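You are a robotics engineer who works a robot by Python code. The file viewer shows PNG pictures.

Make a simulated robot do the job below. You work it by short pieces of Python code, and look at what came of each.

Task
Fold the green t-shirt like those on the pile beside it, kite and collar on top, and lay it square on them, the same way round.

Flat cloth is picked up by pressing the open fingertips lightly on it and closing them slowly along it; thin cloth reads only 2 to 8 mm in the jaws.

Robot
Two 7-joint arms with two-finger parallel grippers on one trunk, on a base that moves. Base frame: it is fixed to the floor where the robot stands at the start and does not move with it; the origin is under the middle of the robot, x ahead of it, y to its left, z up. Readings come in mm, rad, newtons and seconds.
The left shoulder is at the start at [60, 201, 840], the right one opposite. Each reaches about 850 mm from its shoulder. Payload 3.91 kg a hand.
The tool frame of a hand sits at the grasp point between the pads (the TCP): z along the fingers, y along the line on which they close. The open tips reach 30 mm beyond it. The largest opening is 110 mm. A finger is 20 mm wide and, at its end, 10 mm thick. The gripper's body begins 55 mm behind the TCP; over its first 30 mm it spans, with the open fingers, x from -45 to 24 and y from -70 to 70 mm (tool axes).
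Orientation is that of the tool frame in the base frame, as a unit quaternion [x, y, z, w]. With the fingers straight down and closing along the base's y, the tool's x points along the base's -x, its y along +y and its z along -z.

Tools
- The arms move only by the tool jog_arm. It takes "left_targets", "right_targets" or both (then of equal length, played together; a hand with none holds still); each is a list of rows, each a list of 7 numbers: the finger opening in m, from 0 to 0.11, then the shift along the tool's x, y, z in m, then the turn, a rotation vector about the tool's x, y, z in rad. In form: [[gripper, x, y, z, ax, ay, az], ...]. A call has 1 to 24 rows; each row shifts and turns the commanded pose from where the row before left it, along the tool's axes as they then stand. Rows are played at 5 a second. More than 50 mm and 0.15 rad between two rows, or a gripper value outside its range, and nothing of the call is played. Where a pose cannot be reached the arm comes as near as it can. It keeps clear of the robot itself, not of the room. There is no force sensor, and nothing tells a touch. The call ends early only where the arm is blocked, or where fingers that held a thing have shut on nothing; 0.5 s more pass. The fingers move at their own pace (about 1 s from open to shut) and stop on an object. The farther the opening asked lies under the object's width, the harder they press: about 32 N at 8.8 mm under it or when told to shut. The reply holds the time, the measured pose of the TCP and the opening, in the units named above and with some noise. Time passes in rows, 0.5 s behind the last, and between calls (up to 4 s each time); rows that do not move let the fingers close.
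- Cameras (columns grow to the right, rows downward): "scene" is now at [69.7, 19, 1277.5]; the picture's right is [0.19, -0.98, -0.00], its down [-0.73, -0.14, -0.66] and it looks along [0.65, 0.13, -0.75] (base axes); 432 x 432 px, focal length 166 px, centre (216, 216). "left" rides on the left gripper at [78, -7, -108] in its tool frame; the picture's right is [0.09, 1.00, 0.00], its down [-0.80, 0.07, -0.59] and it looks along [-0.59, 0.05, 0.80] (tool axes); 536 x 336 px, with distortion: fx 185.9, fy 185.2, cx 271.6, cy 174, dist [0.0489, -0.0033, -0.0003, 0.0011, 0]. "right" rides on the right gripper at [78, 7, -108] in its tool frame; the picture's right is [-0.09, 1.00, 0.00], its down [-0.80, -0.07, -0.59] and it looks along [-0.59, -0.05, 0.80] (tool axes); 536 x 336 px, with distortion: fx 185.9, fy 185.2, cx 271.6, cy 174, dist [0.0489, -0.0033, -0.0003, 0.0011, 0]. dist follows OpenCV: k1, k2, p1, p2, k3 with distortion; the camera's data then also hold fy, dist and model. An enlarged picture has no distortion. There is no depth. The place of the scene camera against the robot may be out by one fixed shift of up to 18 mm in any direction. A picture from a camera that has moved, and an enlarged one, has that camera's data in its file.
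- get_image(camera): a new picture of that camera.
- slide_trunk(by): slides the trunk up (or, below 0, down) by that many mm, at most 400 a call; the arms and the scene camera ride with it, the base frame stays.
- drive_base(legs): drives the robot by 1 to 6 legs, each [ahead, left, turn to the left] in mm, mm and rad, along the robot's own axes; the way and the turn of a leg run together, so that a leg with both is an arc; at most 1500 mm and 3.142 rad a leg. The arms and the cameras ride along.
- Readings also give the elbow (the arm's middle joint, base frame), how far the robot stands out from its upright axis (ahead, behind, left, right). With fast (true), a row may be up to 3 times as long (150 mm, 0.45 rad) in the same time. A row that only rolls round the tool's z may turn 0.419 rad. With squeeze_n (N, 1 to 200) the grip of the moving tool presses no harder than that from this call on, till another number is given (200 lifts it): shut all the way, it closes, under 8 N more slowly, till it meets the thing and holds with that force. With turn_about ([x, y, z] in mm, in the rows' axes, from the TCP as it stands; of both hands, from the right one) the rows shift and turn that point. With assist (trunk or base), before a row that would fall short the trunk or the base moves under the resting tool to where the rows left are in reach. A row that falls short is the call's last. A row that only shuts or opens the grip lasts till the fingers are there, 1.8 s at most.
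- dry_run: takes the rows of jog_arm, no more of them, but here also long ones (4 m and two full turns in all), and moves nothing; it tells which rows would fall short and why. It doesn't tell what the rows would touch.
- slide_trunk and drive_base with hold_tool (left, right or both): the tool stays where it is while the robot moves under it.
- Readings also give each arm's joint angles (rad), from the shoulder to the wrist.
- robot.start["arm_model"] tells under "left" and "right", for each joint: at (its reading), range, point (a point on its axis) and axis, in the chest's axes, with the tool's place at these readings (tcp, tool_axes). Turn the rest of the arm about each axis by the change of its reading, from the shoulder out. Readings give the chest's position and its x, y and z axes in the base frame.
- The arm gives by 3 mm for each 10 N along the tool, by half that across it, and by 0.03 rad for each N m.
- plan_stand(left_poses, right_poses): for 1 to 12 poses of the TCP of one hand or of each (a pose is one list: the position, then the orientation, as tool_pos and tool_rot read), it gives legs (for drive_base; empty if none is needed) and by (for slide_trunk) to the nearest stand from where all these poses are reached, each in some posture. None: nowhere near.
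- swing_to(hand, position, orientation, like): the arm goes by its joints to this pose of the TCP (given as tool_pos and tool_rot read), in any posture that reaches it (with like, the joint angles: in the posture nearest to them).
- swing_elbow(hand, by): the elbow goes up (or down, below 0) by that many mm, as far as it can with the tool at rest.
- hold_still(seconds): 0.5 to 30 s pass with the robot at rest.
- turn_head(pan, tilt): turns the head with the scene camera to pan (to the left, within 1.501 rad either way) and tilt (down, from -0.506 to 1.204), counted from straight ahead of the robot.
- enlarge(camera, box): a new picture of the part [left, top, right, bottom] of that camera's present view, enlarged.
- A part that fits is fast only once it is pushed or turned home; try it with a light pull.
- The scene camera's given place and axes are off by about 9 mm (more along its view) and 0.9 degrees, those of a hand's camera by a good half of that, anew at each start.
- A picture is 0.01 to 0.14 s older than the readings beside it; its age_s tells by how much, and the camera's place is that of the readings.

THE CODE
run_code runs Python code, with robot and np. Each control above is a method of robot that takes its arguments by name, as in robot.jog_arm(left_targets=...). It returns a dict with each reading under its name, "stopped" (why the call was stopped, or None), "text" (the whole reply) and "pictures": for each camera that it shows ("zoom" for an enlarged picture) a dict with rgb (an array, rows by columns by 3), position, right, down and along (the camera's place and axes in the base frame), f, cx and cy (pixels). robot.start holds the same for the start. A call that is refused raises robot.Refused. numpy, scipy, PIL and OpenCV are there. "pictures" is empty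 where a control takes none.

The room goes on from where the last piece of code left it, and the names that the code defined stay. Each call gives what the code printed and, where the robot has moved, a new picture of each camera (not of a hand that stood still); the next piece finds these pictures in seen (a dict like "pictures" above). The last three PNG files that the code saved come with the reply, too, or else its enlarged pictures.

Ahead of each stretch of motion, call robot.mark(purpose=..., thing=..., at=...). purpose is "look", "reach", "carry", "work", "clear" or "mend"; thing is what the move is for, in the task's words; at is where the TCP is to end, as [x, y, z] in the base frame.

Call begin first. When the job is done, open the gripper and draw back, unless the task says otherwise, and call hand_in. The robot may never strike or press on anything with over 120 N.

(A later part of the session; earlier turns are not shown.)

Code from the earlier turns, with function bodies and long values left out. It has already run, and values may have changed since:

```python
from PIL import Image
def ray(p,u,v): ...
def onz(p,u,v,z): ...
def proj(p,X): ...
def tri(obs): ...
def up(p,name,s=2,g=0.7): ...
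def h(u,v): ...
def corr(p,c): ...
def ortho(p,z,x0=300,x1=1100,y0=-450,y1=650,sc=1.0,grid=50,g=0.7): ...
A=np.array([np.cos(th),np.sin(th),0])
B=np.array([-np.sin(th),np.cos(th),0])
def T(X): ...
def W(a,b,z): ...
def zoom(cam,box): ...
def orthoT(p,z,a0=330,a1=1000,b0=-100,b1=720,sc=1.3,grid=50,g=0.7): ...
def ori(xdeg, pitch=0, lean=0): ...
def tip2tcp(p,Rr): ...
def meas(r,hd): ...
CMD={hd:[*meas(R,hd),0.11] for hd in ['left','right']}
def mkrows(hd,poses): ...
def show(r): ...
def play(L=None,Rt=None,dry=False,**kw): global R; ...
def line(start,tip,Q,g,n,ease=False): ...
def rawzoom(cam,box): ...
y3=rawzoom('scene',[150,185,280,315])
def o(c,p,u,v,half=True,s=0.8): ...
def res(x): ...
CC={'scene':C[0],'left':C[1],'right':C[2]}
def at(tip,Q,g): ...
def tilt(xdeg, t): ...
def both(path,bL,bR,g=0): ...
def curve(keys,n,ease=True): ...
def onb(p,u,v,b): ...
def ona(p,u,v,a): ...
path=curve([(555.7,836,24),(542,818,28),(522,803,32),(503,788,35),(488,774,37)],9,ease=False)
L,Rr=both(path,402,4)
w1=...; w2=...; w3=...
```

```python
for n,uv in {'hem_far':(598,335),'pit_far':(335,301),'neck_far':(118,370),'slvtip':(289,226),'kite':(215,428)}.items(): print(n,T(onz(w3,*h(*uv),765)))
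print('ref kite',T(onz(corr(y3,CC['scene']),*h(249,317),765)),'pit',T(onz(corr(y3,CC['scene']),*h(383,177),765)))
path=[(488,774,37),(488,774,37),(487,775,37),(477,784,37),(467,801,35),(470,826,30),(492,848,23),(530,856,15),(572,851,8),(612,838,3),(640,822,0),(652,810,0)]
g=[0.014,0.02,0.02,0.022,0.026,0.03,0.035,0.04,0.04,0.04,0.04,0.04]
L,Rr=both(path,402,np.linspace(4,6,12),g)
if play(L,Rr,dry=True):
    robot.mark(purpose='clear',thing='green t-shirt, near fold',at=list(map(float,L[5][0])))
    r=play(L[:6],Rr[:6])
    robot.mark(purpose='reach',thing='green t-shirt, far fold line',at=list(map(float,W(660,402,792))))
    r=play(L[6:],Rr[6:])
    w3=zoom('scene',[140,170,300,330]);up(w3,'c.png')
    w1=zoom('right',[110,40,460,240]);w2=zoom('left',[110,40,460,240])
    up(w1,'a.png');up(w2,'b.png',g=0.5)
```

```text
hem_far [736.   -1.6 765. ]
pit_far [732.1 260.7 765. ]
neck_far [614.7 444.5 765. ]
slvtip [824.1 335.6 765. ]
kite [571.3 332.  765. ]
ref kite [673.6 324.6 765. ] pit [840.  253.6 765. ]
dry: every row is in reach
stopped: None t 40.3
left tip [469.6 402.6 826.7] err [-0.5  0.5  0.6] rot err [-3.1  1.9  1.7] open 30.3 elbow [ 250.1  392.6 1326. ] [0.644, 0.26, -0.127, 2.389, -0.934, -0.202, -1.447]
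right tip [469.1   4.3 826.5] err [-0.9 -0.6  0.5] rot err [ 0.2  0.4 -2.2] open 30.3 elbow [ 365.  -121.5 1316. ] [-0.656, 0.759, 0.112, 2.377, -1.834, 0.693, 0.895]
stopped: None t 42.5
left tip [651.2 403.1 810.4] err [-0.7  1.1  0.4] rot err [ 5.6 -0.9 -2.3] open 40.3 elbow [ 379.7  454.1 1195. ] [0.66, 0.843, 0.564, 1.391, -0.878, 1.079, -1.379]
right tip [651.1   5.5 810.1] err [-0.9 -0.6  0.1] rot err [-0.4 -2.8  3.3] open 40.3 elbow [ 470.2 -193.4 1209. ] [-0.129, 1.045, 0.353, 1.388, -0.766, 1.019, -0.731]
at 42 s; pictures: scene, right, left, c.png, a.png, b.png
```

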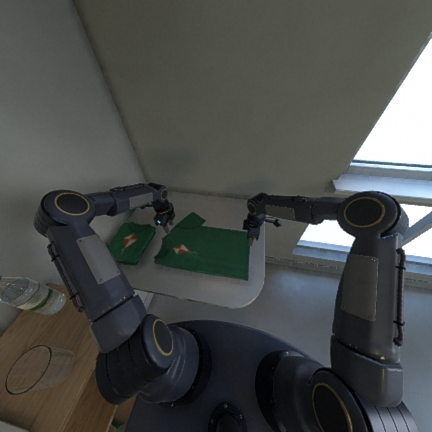

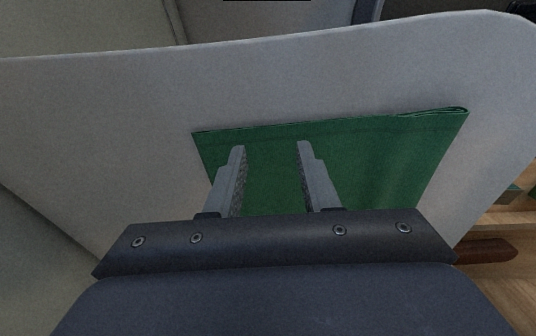

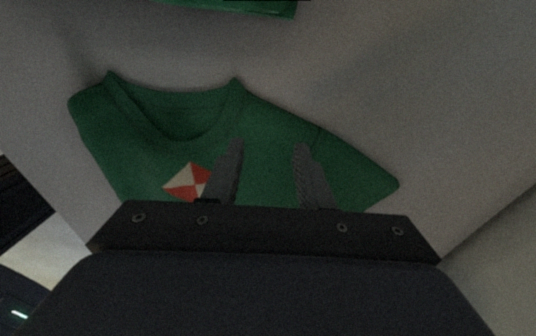

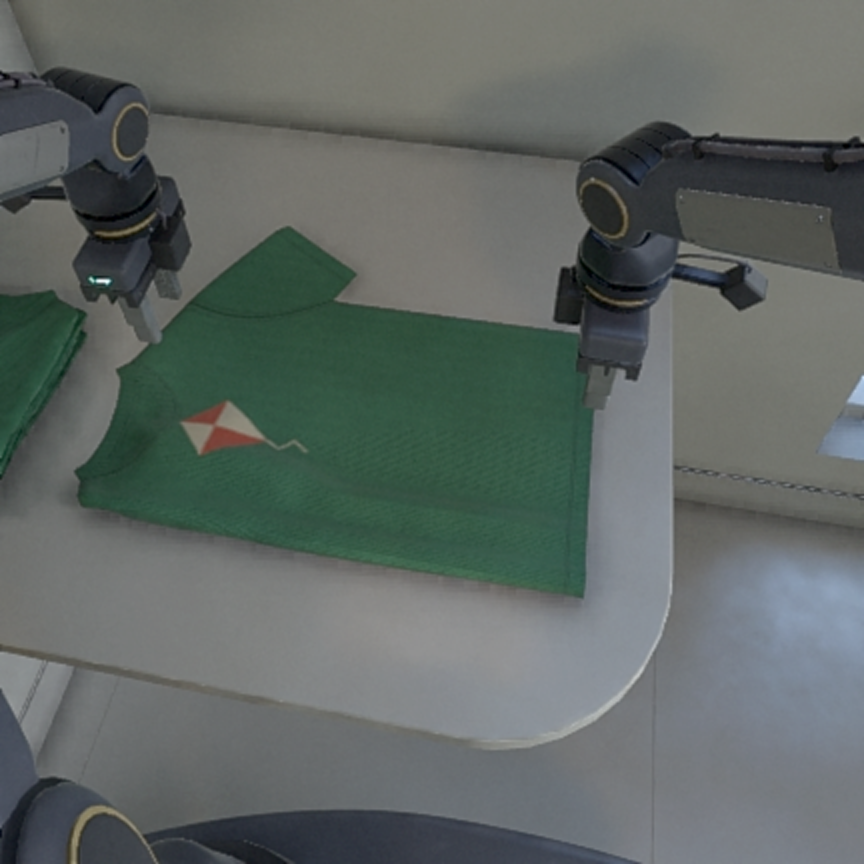

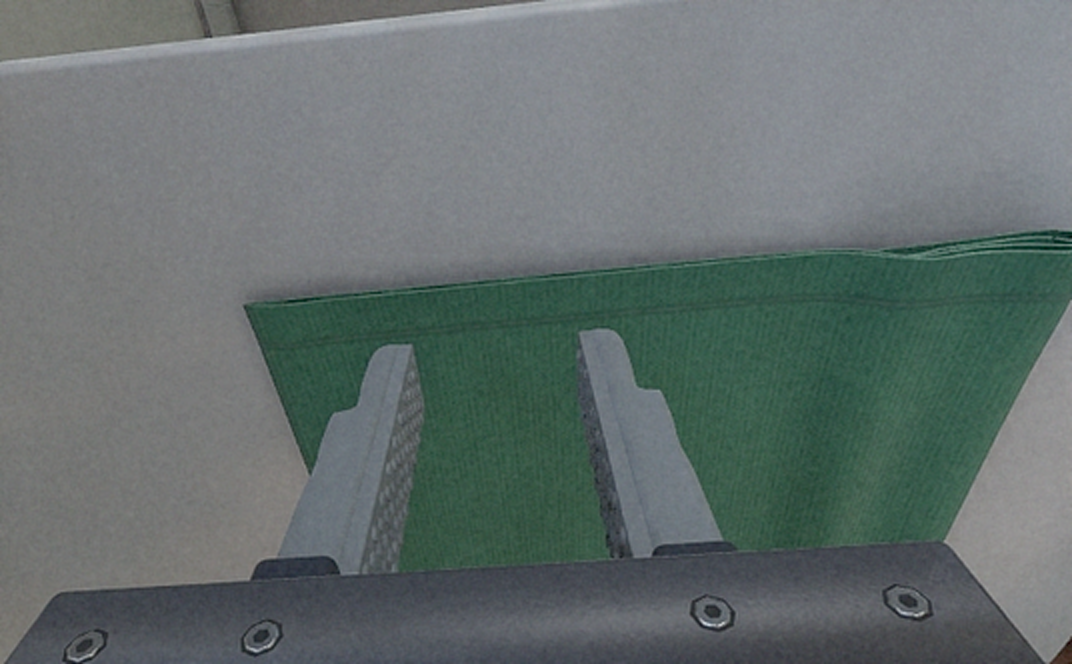

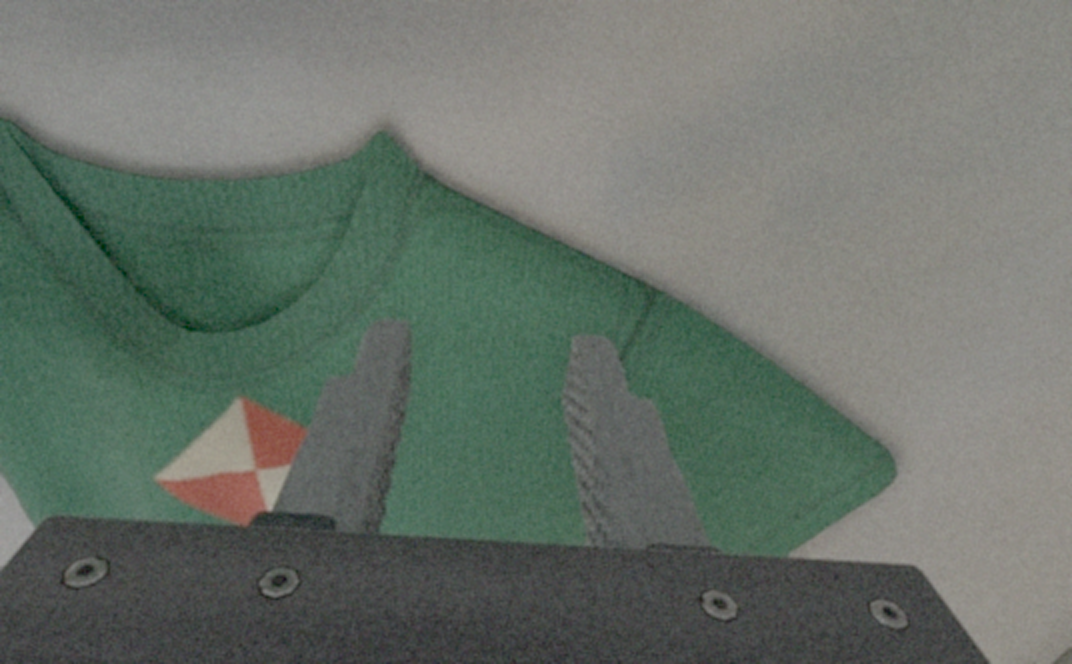

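```python
print('hem far',T(onz(w1,*h(245,304),764)),'hem mid',T(onz(w1,*h(500,282),764)))
for uv in [(383,130),(5,118),(655,288),(428,173),(540,228),(256,470),(893,462)]: print(uv,T(onz(w2,*h(*uv),765)))
Image.fromarray(orthoT(w3,768,400,900,-80,700,sc=1.4)).save('a.png')
print('hem near',T(onz(corr(seen['right'],CC['right']),469,111,768)))
bz=zoom('scene',[0,240,110,400]);up(bz,'b.png')
```

```text
hem far [735.2  -0.  764. ] hem mid [650.2   0.3 764. ]
(383, 130) [615.9 445.9 765. ]
(5, 118) [511.1 439.3 765. ]
(655, 288) [703.8 407.  765. ]
(428, 173) [628.7 435.7 765. ]
(540, 228) [663.5 422.9 765. ]
(256, 470) [561.2 315.6 765. ]
(893, 462) [817.6 343.5 765. ]
hem near [467.1   3.8 768. ]
at 42 s; pictures: a.png, b.png
```

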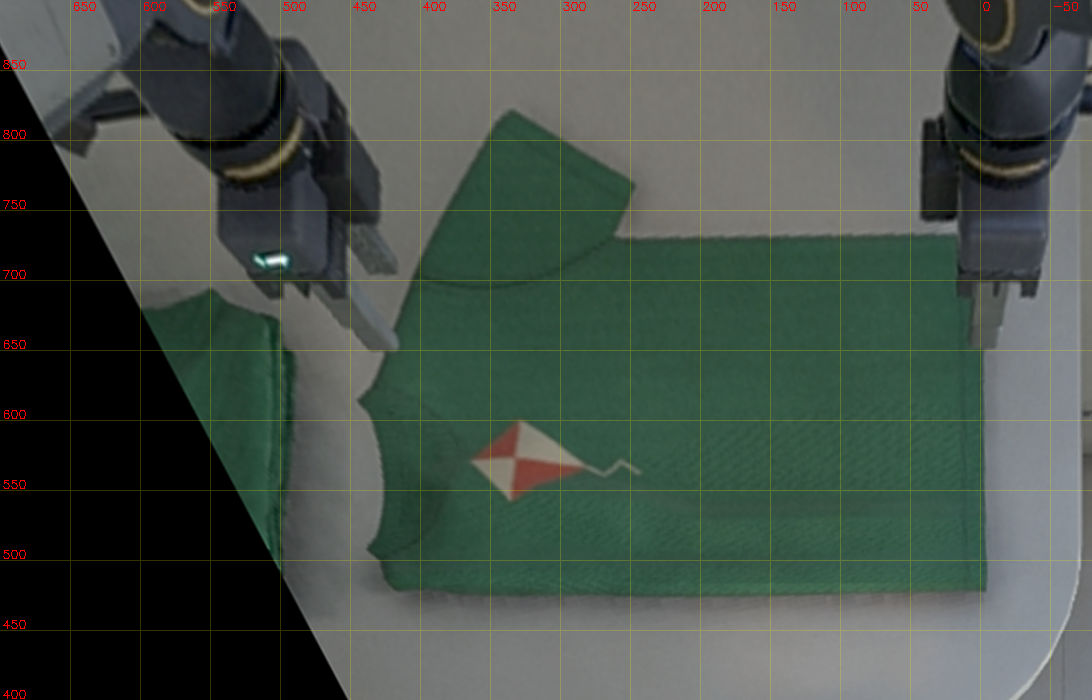

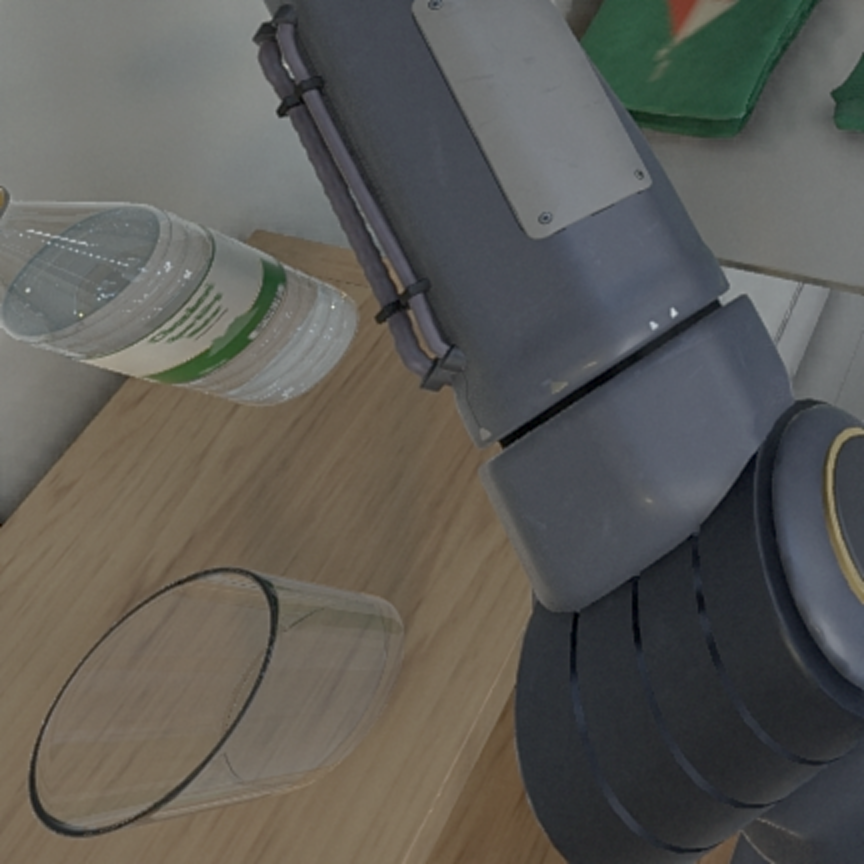

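```python
print('bottle base',T(onz(bz,*h(300,335),905)),'glass',T(onz(bz,*h(335,680),905)))
L=line(CMD['left'],(654,406,772),ori(90),0.04,3)
L+=line(L[-1],(654,406,759.7),ori(90),0.04,3)
Rr=line(CMD['right'],(658,14,772),ori(-90),0.04,3)
Rr+=line(Rr[-1],(658,14,760),ori(-90),0.04,3)
gs=[0.04,0.035,0.030,0.025,0.020,0.015,0.010,0.005,0,0]
L+=[at((654,406,759.7),ori(90),g) for g in gs]
Rr+=[at((658,14,760),ori(-90),g) for g in gs]
robot.mark(purpose='reach',thing='green t-shirt, far fold line',at=list(map(float,L[-1][0])))
r=play(L,Rr)
w1=zoom('right',[190,95,380,215]);w2=zoom('left',[170,85,380,215]);w3=zoom('scene',[150,185,280,315])
up(w1,'a.png');up(w2,'b.png',g=0.5);up(w3,'c.png')
```

```text
bottle base [243.4 609.5 905. ] glass [116.  466.6 905. ]
stopped: None t 47.7
left tip [654.  406.7 762.4] err [-0.   0.7  2.7] rot err [0.  0.  2.1] open 4.1 elbow [ 395.3  458.  1168. ] [0.661, 0.935, 0.513, 1.367, -0.922, 0.995, -1.375]
right tip [658.   13.7 761.9] err [ 0.  -0.2  1.9] rot err [-1.2  1.6 -2.3] open 3.3 elbow [ 487.3 -177.6 1178. ] [-0.136, 1.161, 0.314, 1.33, -0.796, 0.955, -0.724]
at 48 s; pictures: scene, right, left, a.png, b.png, c.png
```

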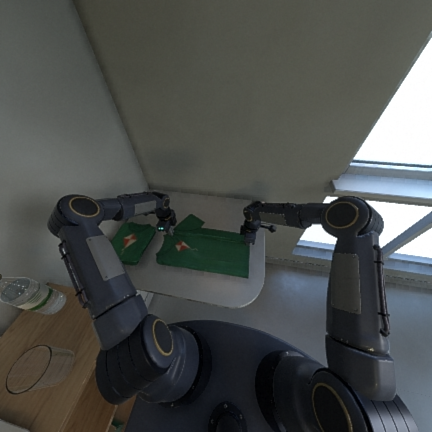

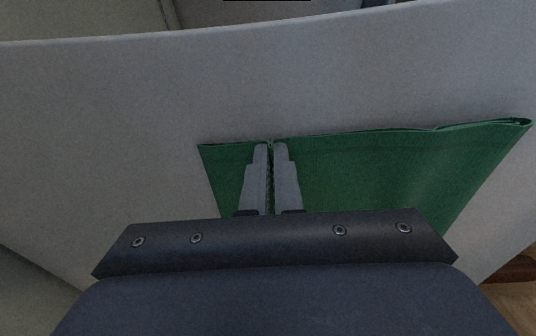

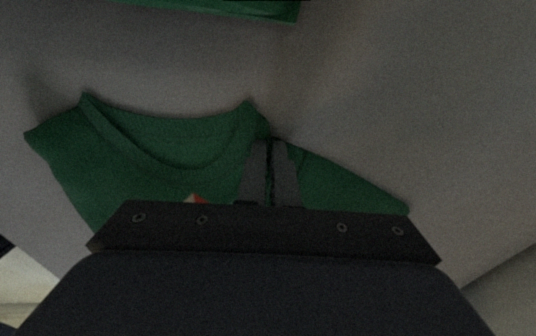

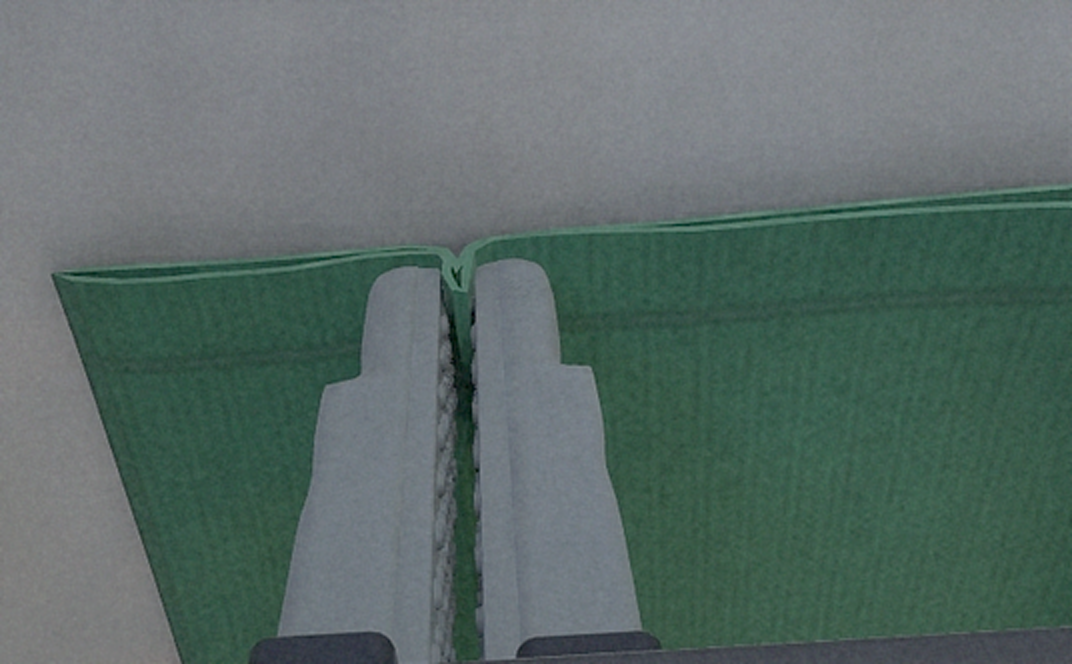

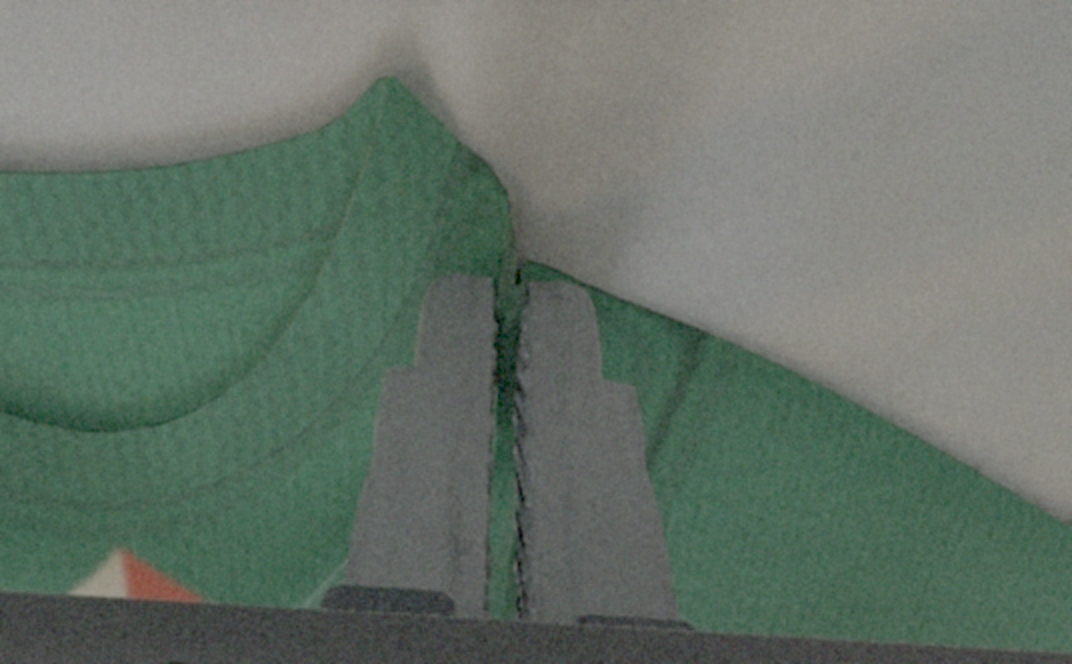

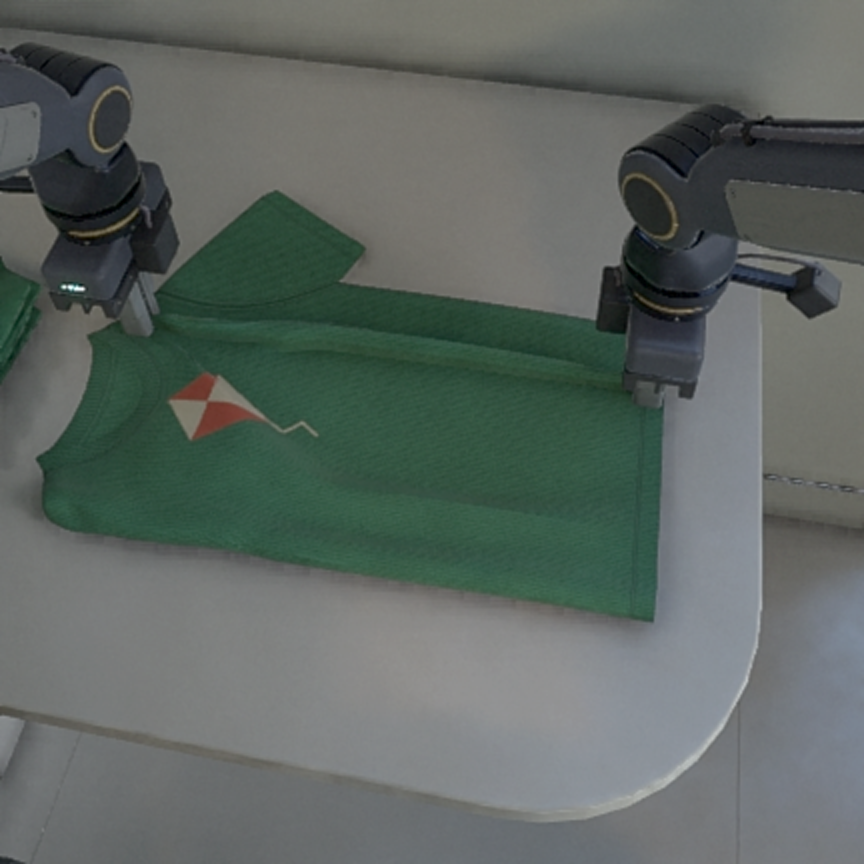

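```python
w4=zoom('right',[380,80,536,180]);up(w4,'b.png')
Image.fromarray(orthoT(w3,766,420,860,-60,520,sc=1.8,grid=25)).save('a.png')
pr=corr(seen['right'],CC['right'])
print(T(onz(pr,532,121,766)),T(onz(pr,436,127,763)),T(onz(pr,197,145,763)))
```

```text
[474.8   3.  766. ] [533.4   2.1 763. ] [718.    0.1 763. ]
at 49 s; pictures: b.png, a.png
```

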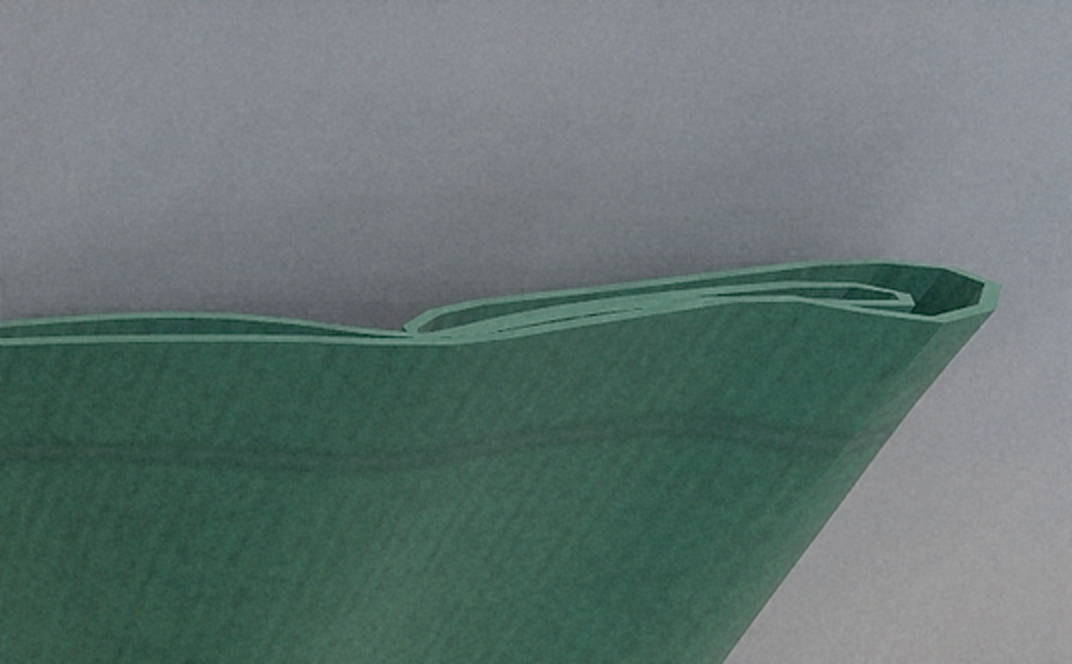

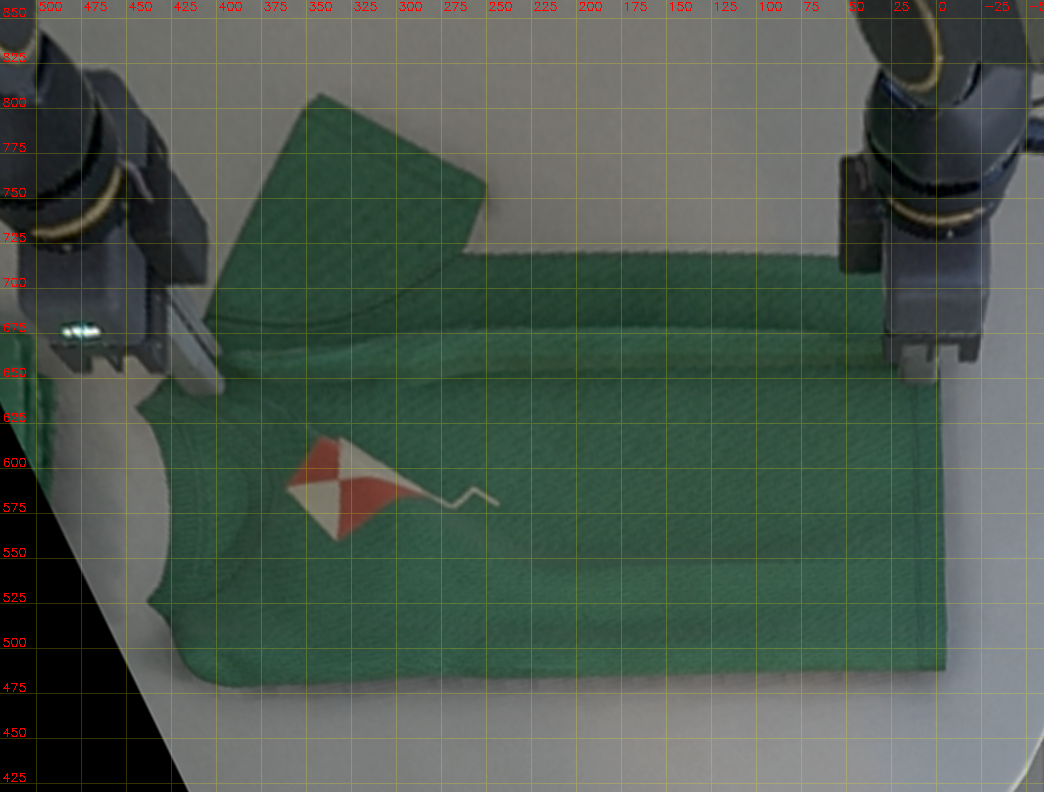

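```python
def both2(path,bL,bR,g=0,da=2):
    L,_=both([(a-da,z,t) for a,z,t in path],bL,bR,g);_,Rr=both([(a+da,z,t) for a,z,t in path],bL,bR,g);return L,Rr
path=curve([(656,760,0),(647,795,0),(624,838,0),(586,882,0),(536,916,0),(486,930,0)],15)
L,Rr=both2(path,np.linspace(406,408,15),np.linspace(14,12,15))
if play(L,Rr,dry=True):
    robot.mark(purpose='work',thing='green t-shirt, fold the far side under',at=list(map(float,L[-1][0])))
    r=play(L,Rr)
    w3=zoom('scene',[140,170,300,330]);up(w3,'c.png')
    w1=zoom('right',[170,70,380,220]);w2=zoom('left',[170,50,420,215])
    up(w1,'a.png');up(w2,'b.png',g=0.5)
```

```text
dry: every row is in reach
stopped: None t 52.4
left tip [483.6 407.5 930.2] err [-0.4 -0.5  0.2] rot err [0.  0.  2.1] open 4.1 elbow [ 215.5  399.6 1328. ] [1.025, 0.201, 0.731, 1.925, -0.553, 1.025, -1.6]
right tip [486.7  12.7 930.1] err [-1.3  0.7  0.1] rot err [-1.2  1.6 -2.3] open 3.3 elbow [ 357.3 -227.7 1318. ] [-0.239, 0.571, 0.487, 1.899, -0.611, 1.061, -0.49]
at 53 s; pictures: scene, right, left, c.png, a.png, b.png
```

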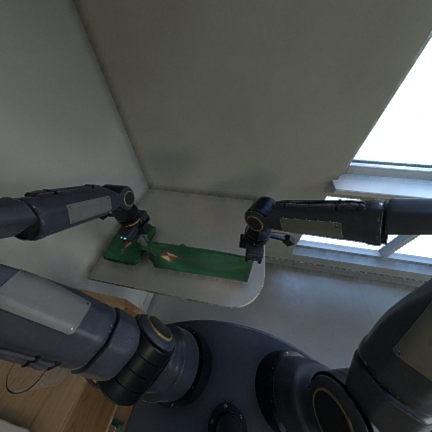

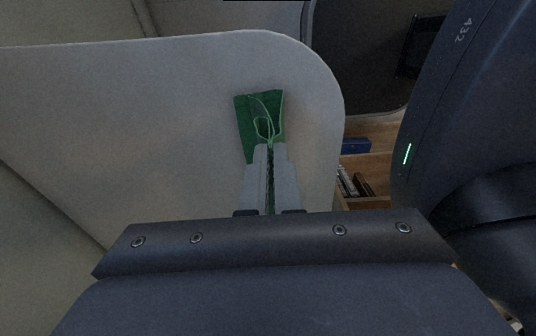

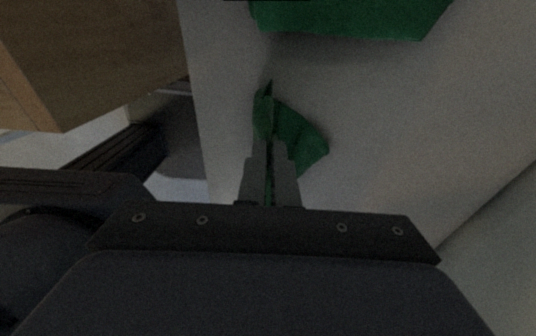

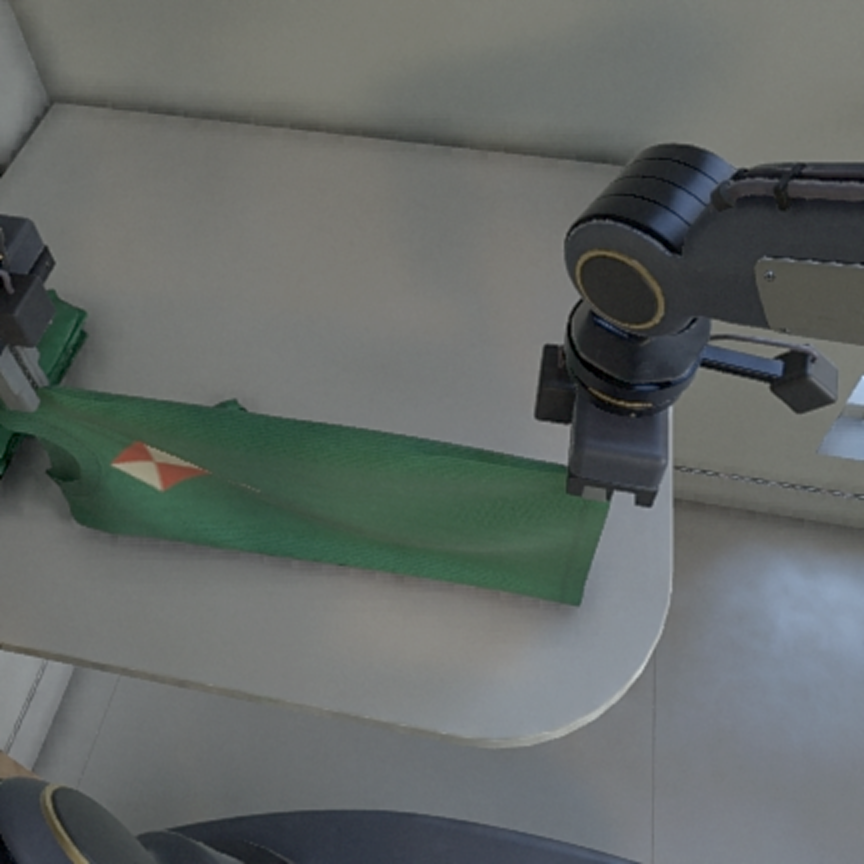

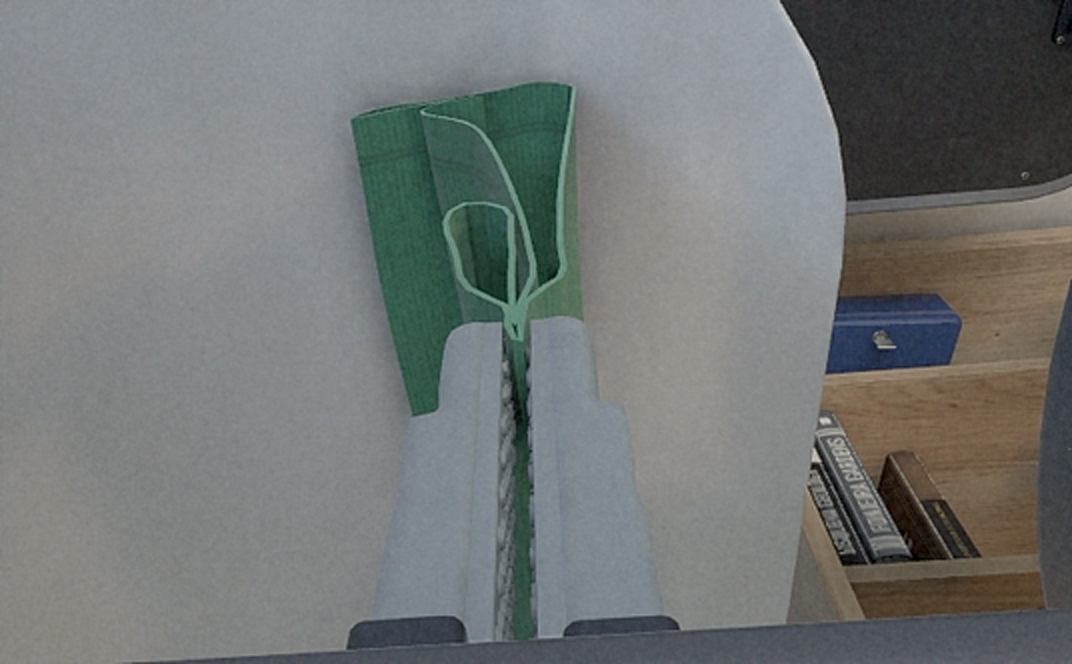

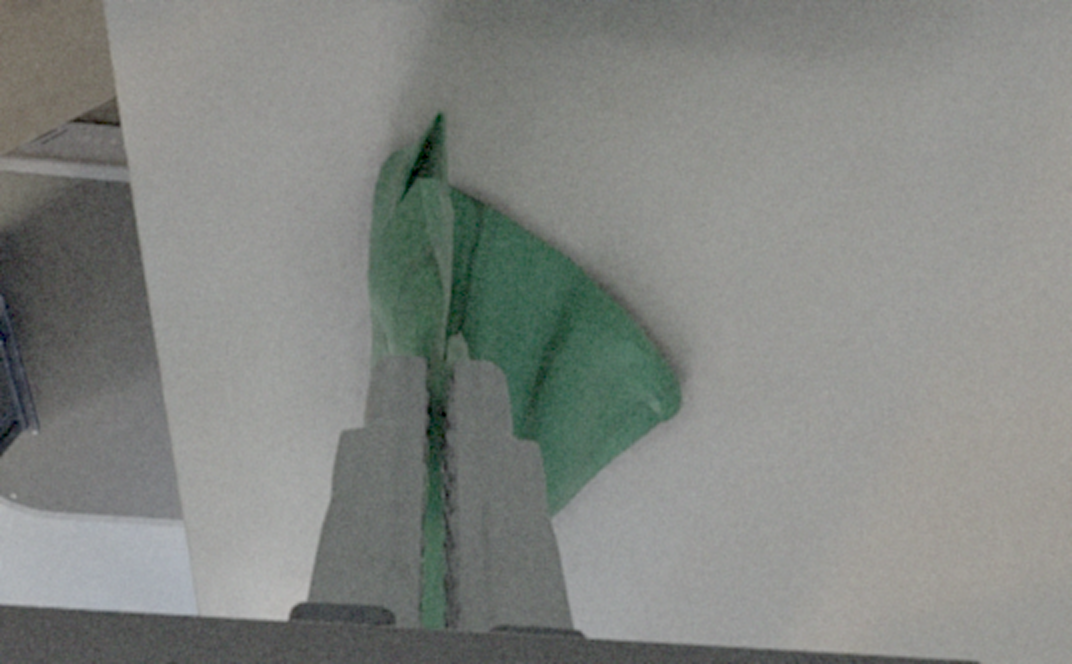

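```python
print('near flap edge',T(onz(w1,*h(352,119),763)),'back bulge',onb(w1,*h(421,111),2),'front',onb(w1,*h(574,88),2),'far flap',onb(w1,*h(445,218),2))
print('near sleeve tip',T(onz(w2,*h(680,400),766)),'bump',T(onz(w2,*h(555,340),768)))
print('poke',[onb(w3,*h(235,400),b) for b in (250,270,300,330)])
w4=zoom('left',[235,110,345,200]);up(w4,'a.png',g=0.45)
w5=zoom('scene',[140,225,210,295]);up(w5,'b.png',g=0.6)
```

```text
near flap edge [545.5   6.6 763. ] back bulge [518.8   2.  779.6] front [467.6   2.  768.2] far flap [503.9   2.  878. ]
near sleeve tip [600.3 322.  766. ] bump [537.8 347.4 768. ]
poke [array([488.8, 250. , 964.9]), array([519.9, 270. , 910.2]), array([566.6, 300. , 828.1]), array([613.2, 330. , 746. ])]
at 53 s; pictures: a.png, b.png
```

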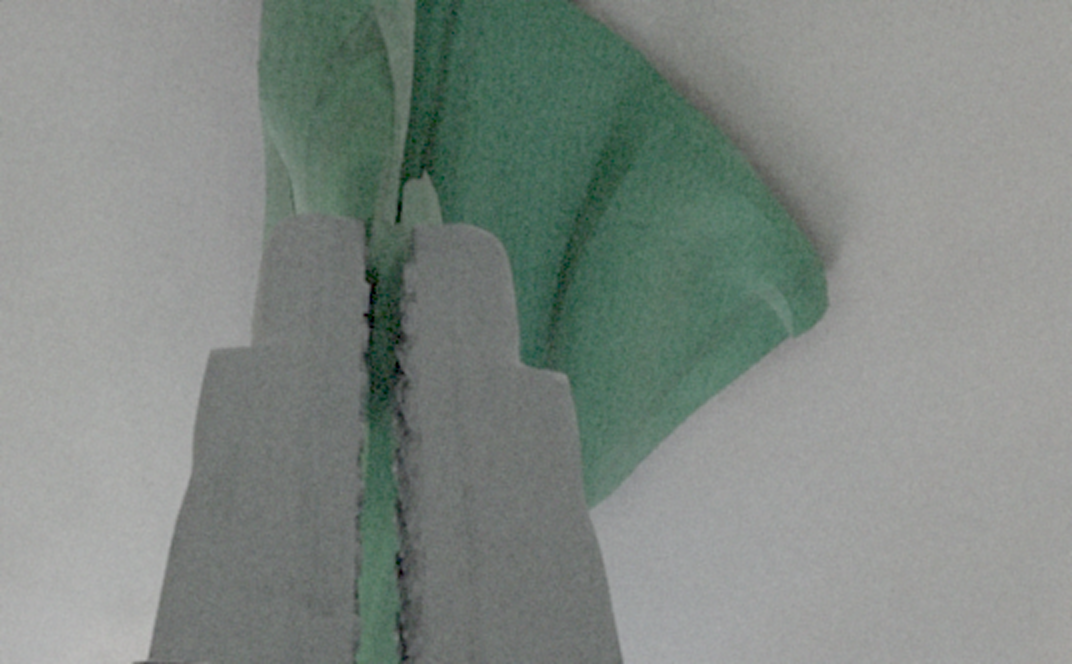

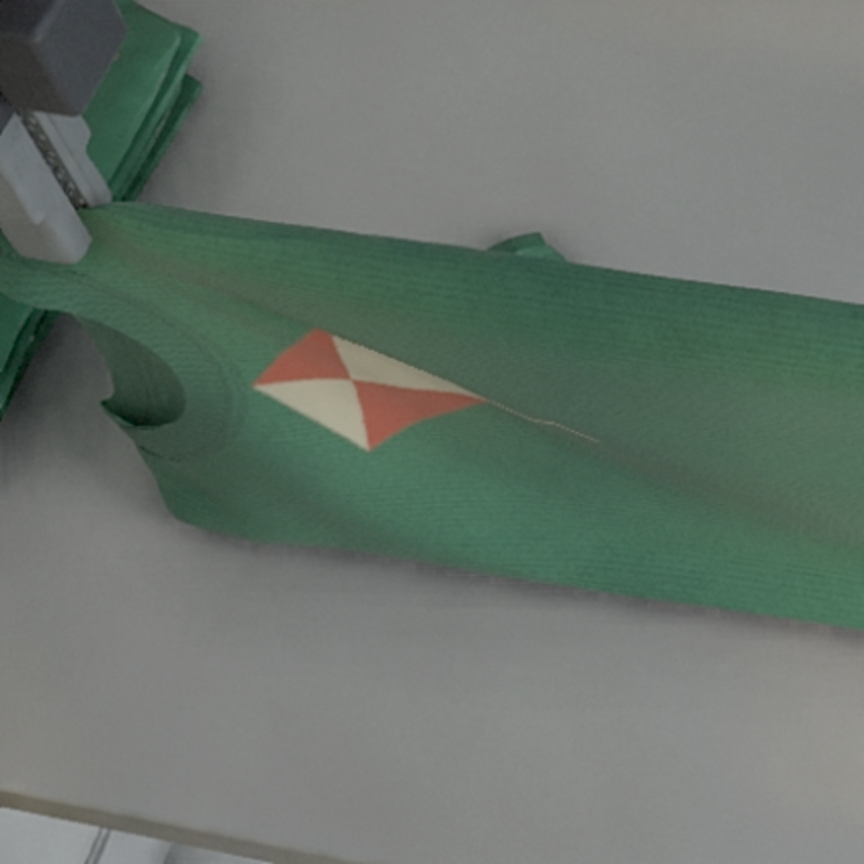

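```python
path=curve([(486,930,0),(519,912,-6),(549,882,-14),(571,846,-22),(589,818,-27),(612,799,-30),(641,774,-33)],20)
L,Rr=both2(path,408,12)
print(path)
if play(L,Rr,dry=True):
    robot.mark(purpose='work',thing='green t-shirt, fold the far side under',at=list(map(float,L[-1][0])))
    r=play(L[:13],Rr[:13])
    w3=zoom('scene',[140,170,300,330]);up(w3,'c.png')
    w1=zoom('right',[170,70,420,220]);w2=zoom('left',[130,50,400,215])
    up(w1,'a.png');up(w2,'b.png',g=0.5)
```

```text
[[491.9 927.5  -0.9]
 [499.  924.2  -2.1]
 [506.9 919.9  -3.5]
 [515.4 914.5  -5.2]
 [524.2 908.   -7.2]
 [533.4 899.7  -9.5]
 [542.5 890.  -12. ]
 [551.  879.4 -14.6]
 [558.5 867.6 -17.4]
 [565.7 855.  -20.2]
 [573.1 842.6 -22.7]
 [580.3 830.3 -24.9]
 [588.  819.1 -26.8]
 [597.3 810.3 -28.3]
 [607.2 802.8 -29.5]
 [616.  795.6 -30.5]
 [623.7 789.  -31.3]
 [630.5 783.2 -32. ]
 [636.3 778.1 -32.6]
 [641.  774.  -33. ]]
dry: every row is in reach
stopped: None t 56.6
left tip [584.8 408.3 819.6] err [-1.4  0.2  0.5] rot err [-4.   2.7 -0.4] open 4.1 elbow [ 408.9  444.4 1167. ] [0.599, 0.958, 0.534, 1.201, -0.819, 1.583, -1.447]
right tip [588.8  12.2 818.9] err [-1.2  0.3 -0.2] rot err [1.7 0.4 0.3] open 3.3 elbow [ 491.3 -183.7 1169. ] [-0.106, 1.182, 0.407, 1.164, -0.494, 1.461, -0.892]
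at 57 s; pictures: scene, right, left, c.png, a.png, b.png
```

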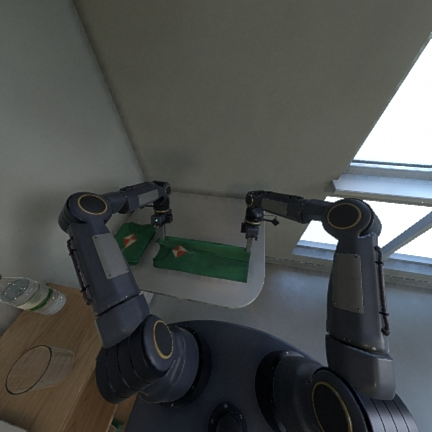

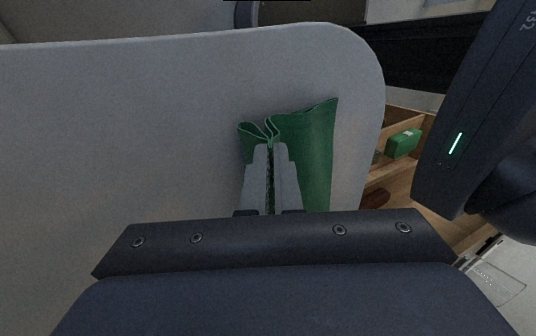

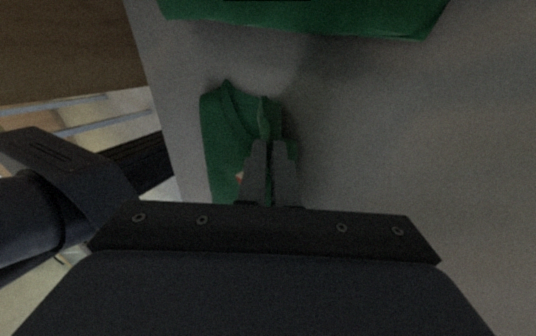

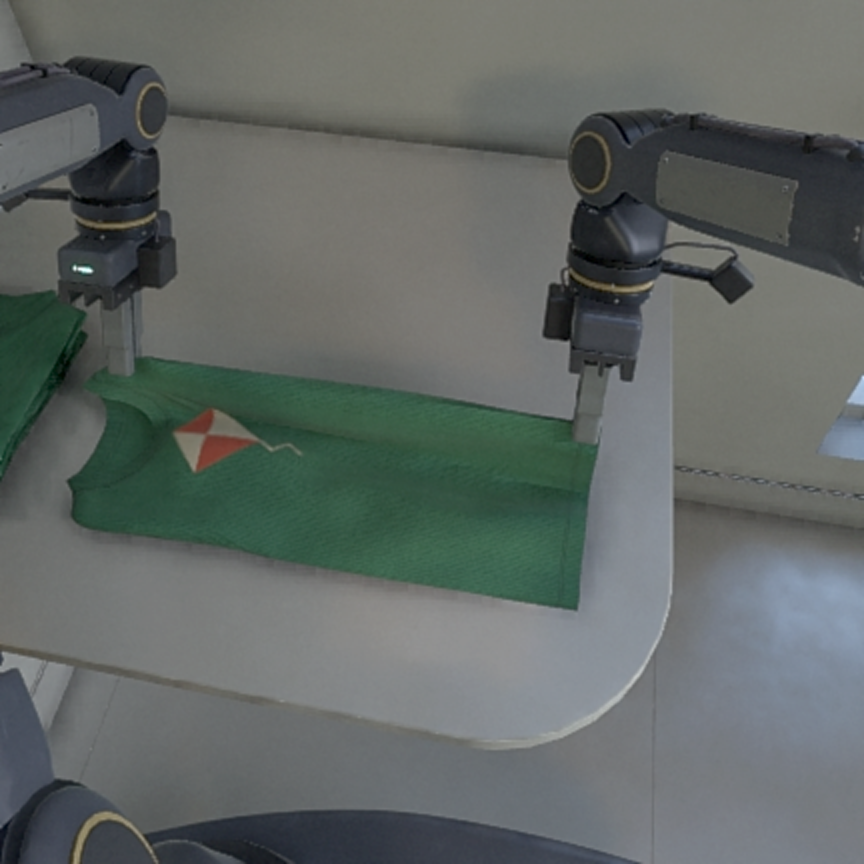

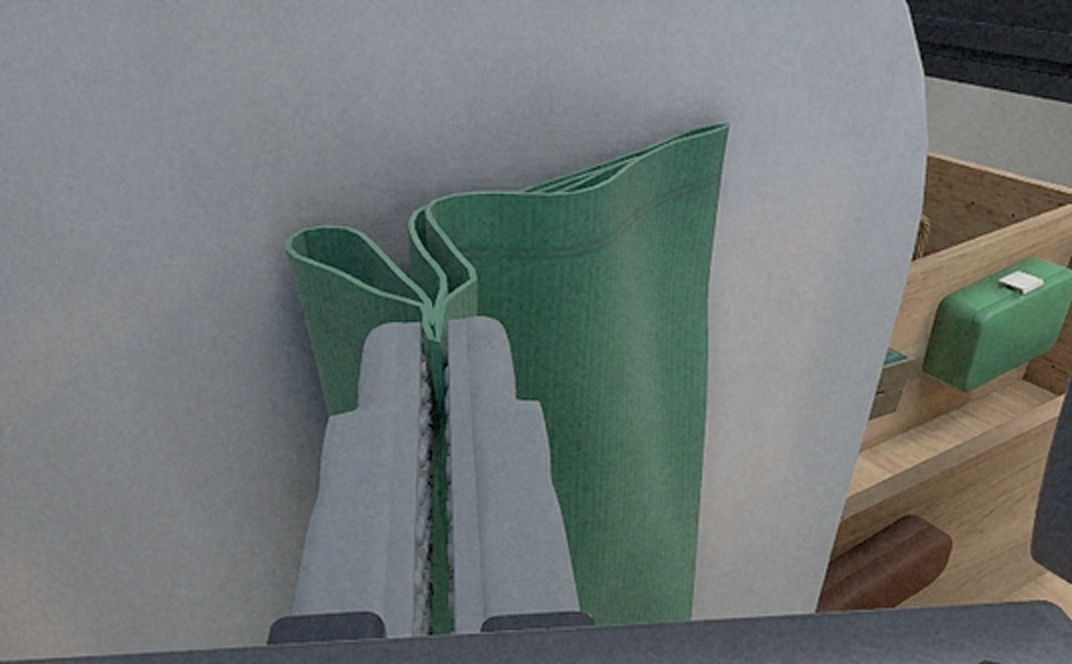

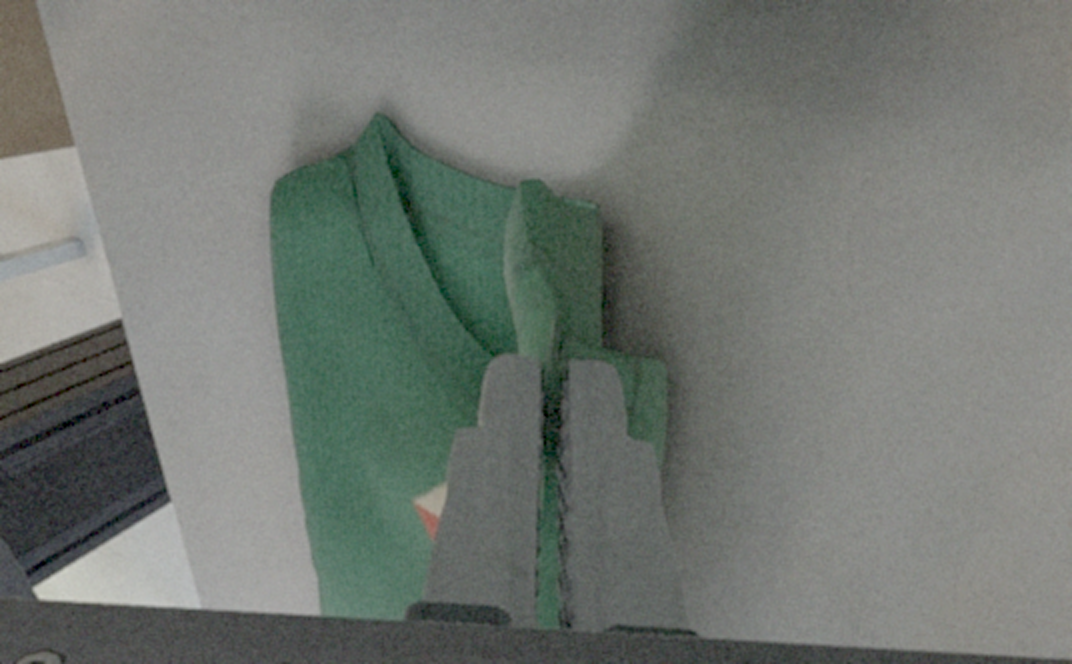

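```python
for b in (0,3,6):
    print(b,[onb(w1,*h(*uv),b) for uv in [(288,248),(315,228),(355,232),(410,275),(360,283),(412,215),(473,275),(530,191),(728,125)]])
print(T(onz(w1,*h(728,125),765)),T(onz(w1,*h(530,191),763)))
print([T(onz(w2,*h(*uv),768)) for uv in [(272,185),(380,115),(665,365),(290,420),(320,610)]])
```

```text
0 [array([602.3,   0. , 773.5]), array([593.3,   0. , 766.3]), array([586.7,   0. , 774.7]), array([586.3,   0. , 803.1]), array([596. ,   0. , 800.2]), array([572. ,  -0. , 773.9]), array([576.1,   0. , 810.9]), array([542.9,   0. , 778.6]), array([475.3,   0. , 771.2])]
3 [array([600.5,   3. , 766.1]), array([591.1,   3. , 758.6]), array([584.2,   3. , 767.4]), array([583.8,   3. , 797. ]), array([593.9,   3. , 794. ]), array([568.9,   3. , 766.5]), array([573.2,   3. , 805.2]), array([538.5,   3. , 771.5]), array([468. ,   3. , 763.8])]
6 [array([598.7,   6. , 758.7]), array([588.9,   6. , 750.9]), array([581.7,   6. , 760. ]), array([581.3,   6. , 790.9]), array([591.8,   6. , 787.7]), array([565.8,   6. , 759.1]), array([570.3,   6. , 799.4]), array([534.1,   6. , 764.3]), array([460.8,   6. , 756.3])]
[469.3   2.5 765. ] [533.3   6.6 763. ]
[array([461.8, 416. , 768. ]), array([503.5, 441.8, 768. ]), array([593. , 395.7, 768. ]), array([455.5, 331.1, 768. ]), array([457.2, 232.7, 768. ])]
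at 57 s; pictures: none, as the robot has not moved
```

```python
path=curve([(588,819,-26.8),(608,812,-29),(625,799,-31),(636,785,-32),(642,773,-33)],7,ease=False)
L,Rr=both2(path,408,12)
if play(L,Rr,dry=True):
    robot.mark(purpose='work',thing='green t-shirt, fold the far side under',at=list(map(float,L[-1][0])))
    r=play(L,Rr)
    w3=zoom('scene',[140,200,270,330]);up(w3,'c.png')
    w1=zoom('right',[170,70,420,220]);w2=zoom('left',[130,50,400,215])
    up(w1,'a.png');up(w2,'b.png',g=0.5)
```

```text
dry: every row is in reach
stopped: None t 58.7
left tip [639.9 408.4 773.5] err [-0.2  0.4  0.5] rot err [-2.8  0.1 -2.9] open 4.1 elbow [ 471.7  398.1 1081. ] [0.45, 1.278, 0.459, 0.675, -0.85, 1.791, -1.599]
right tip [643.1  12.4 773.1] err [-1.1  0.5  0.1] rot err [5.  2.1 3.6] open 3.3 elbow [ 514.  -135.7 1079. ] [-0.141, 1.492, 0.37, 0.627, -0.494, 1.724, -1.066]
at 59 s; pictures: scene, right, left, c.png, a.png, b.png
```

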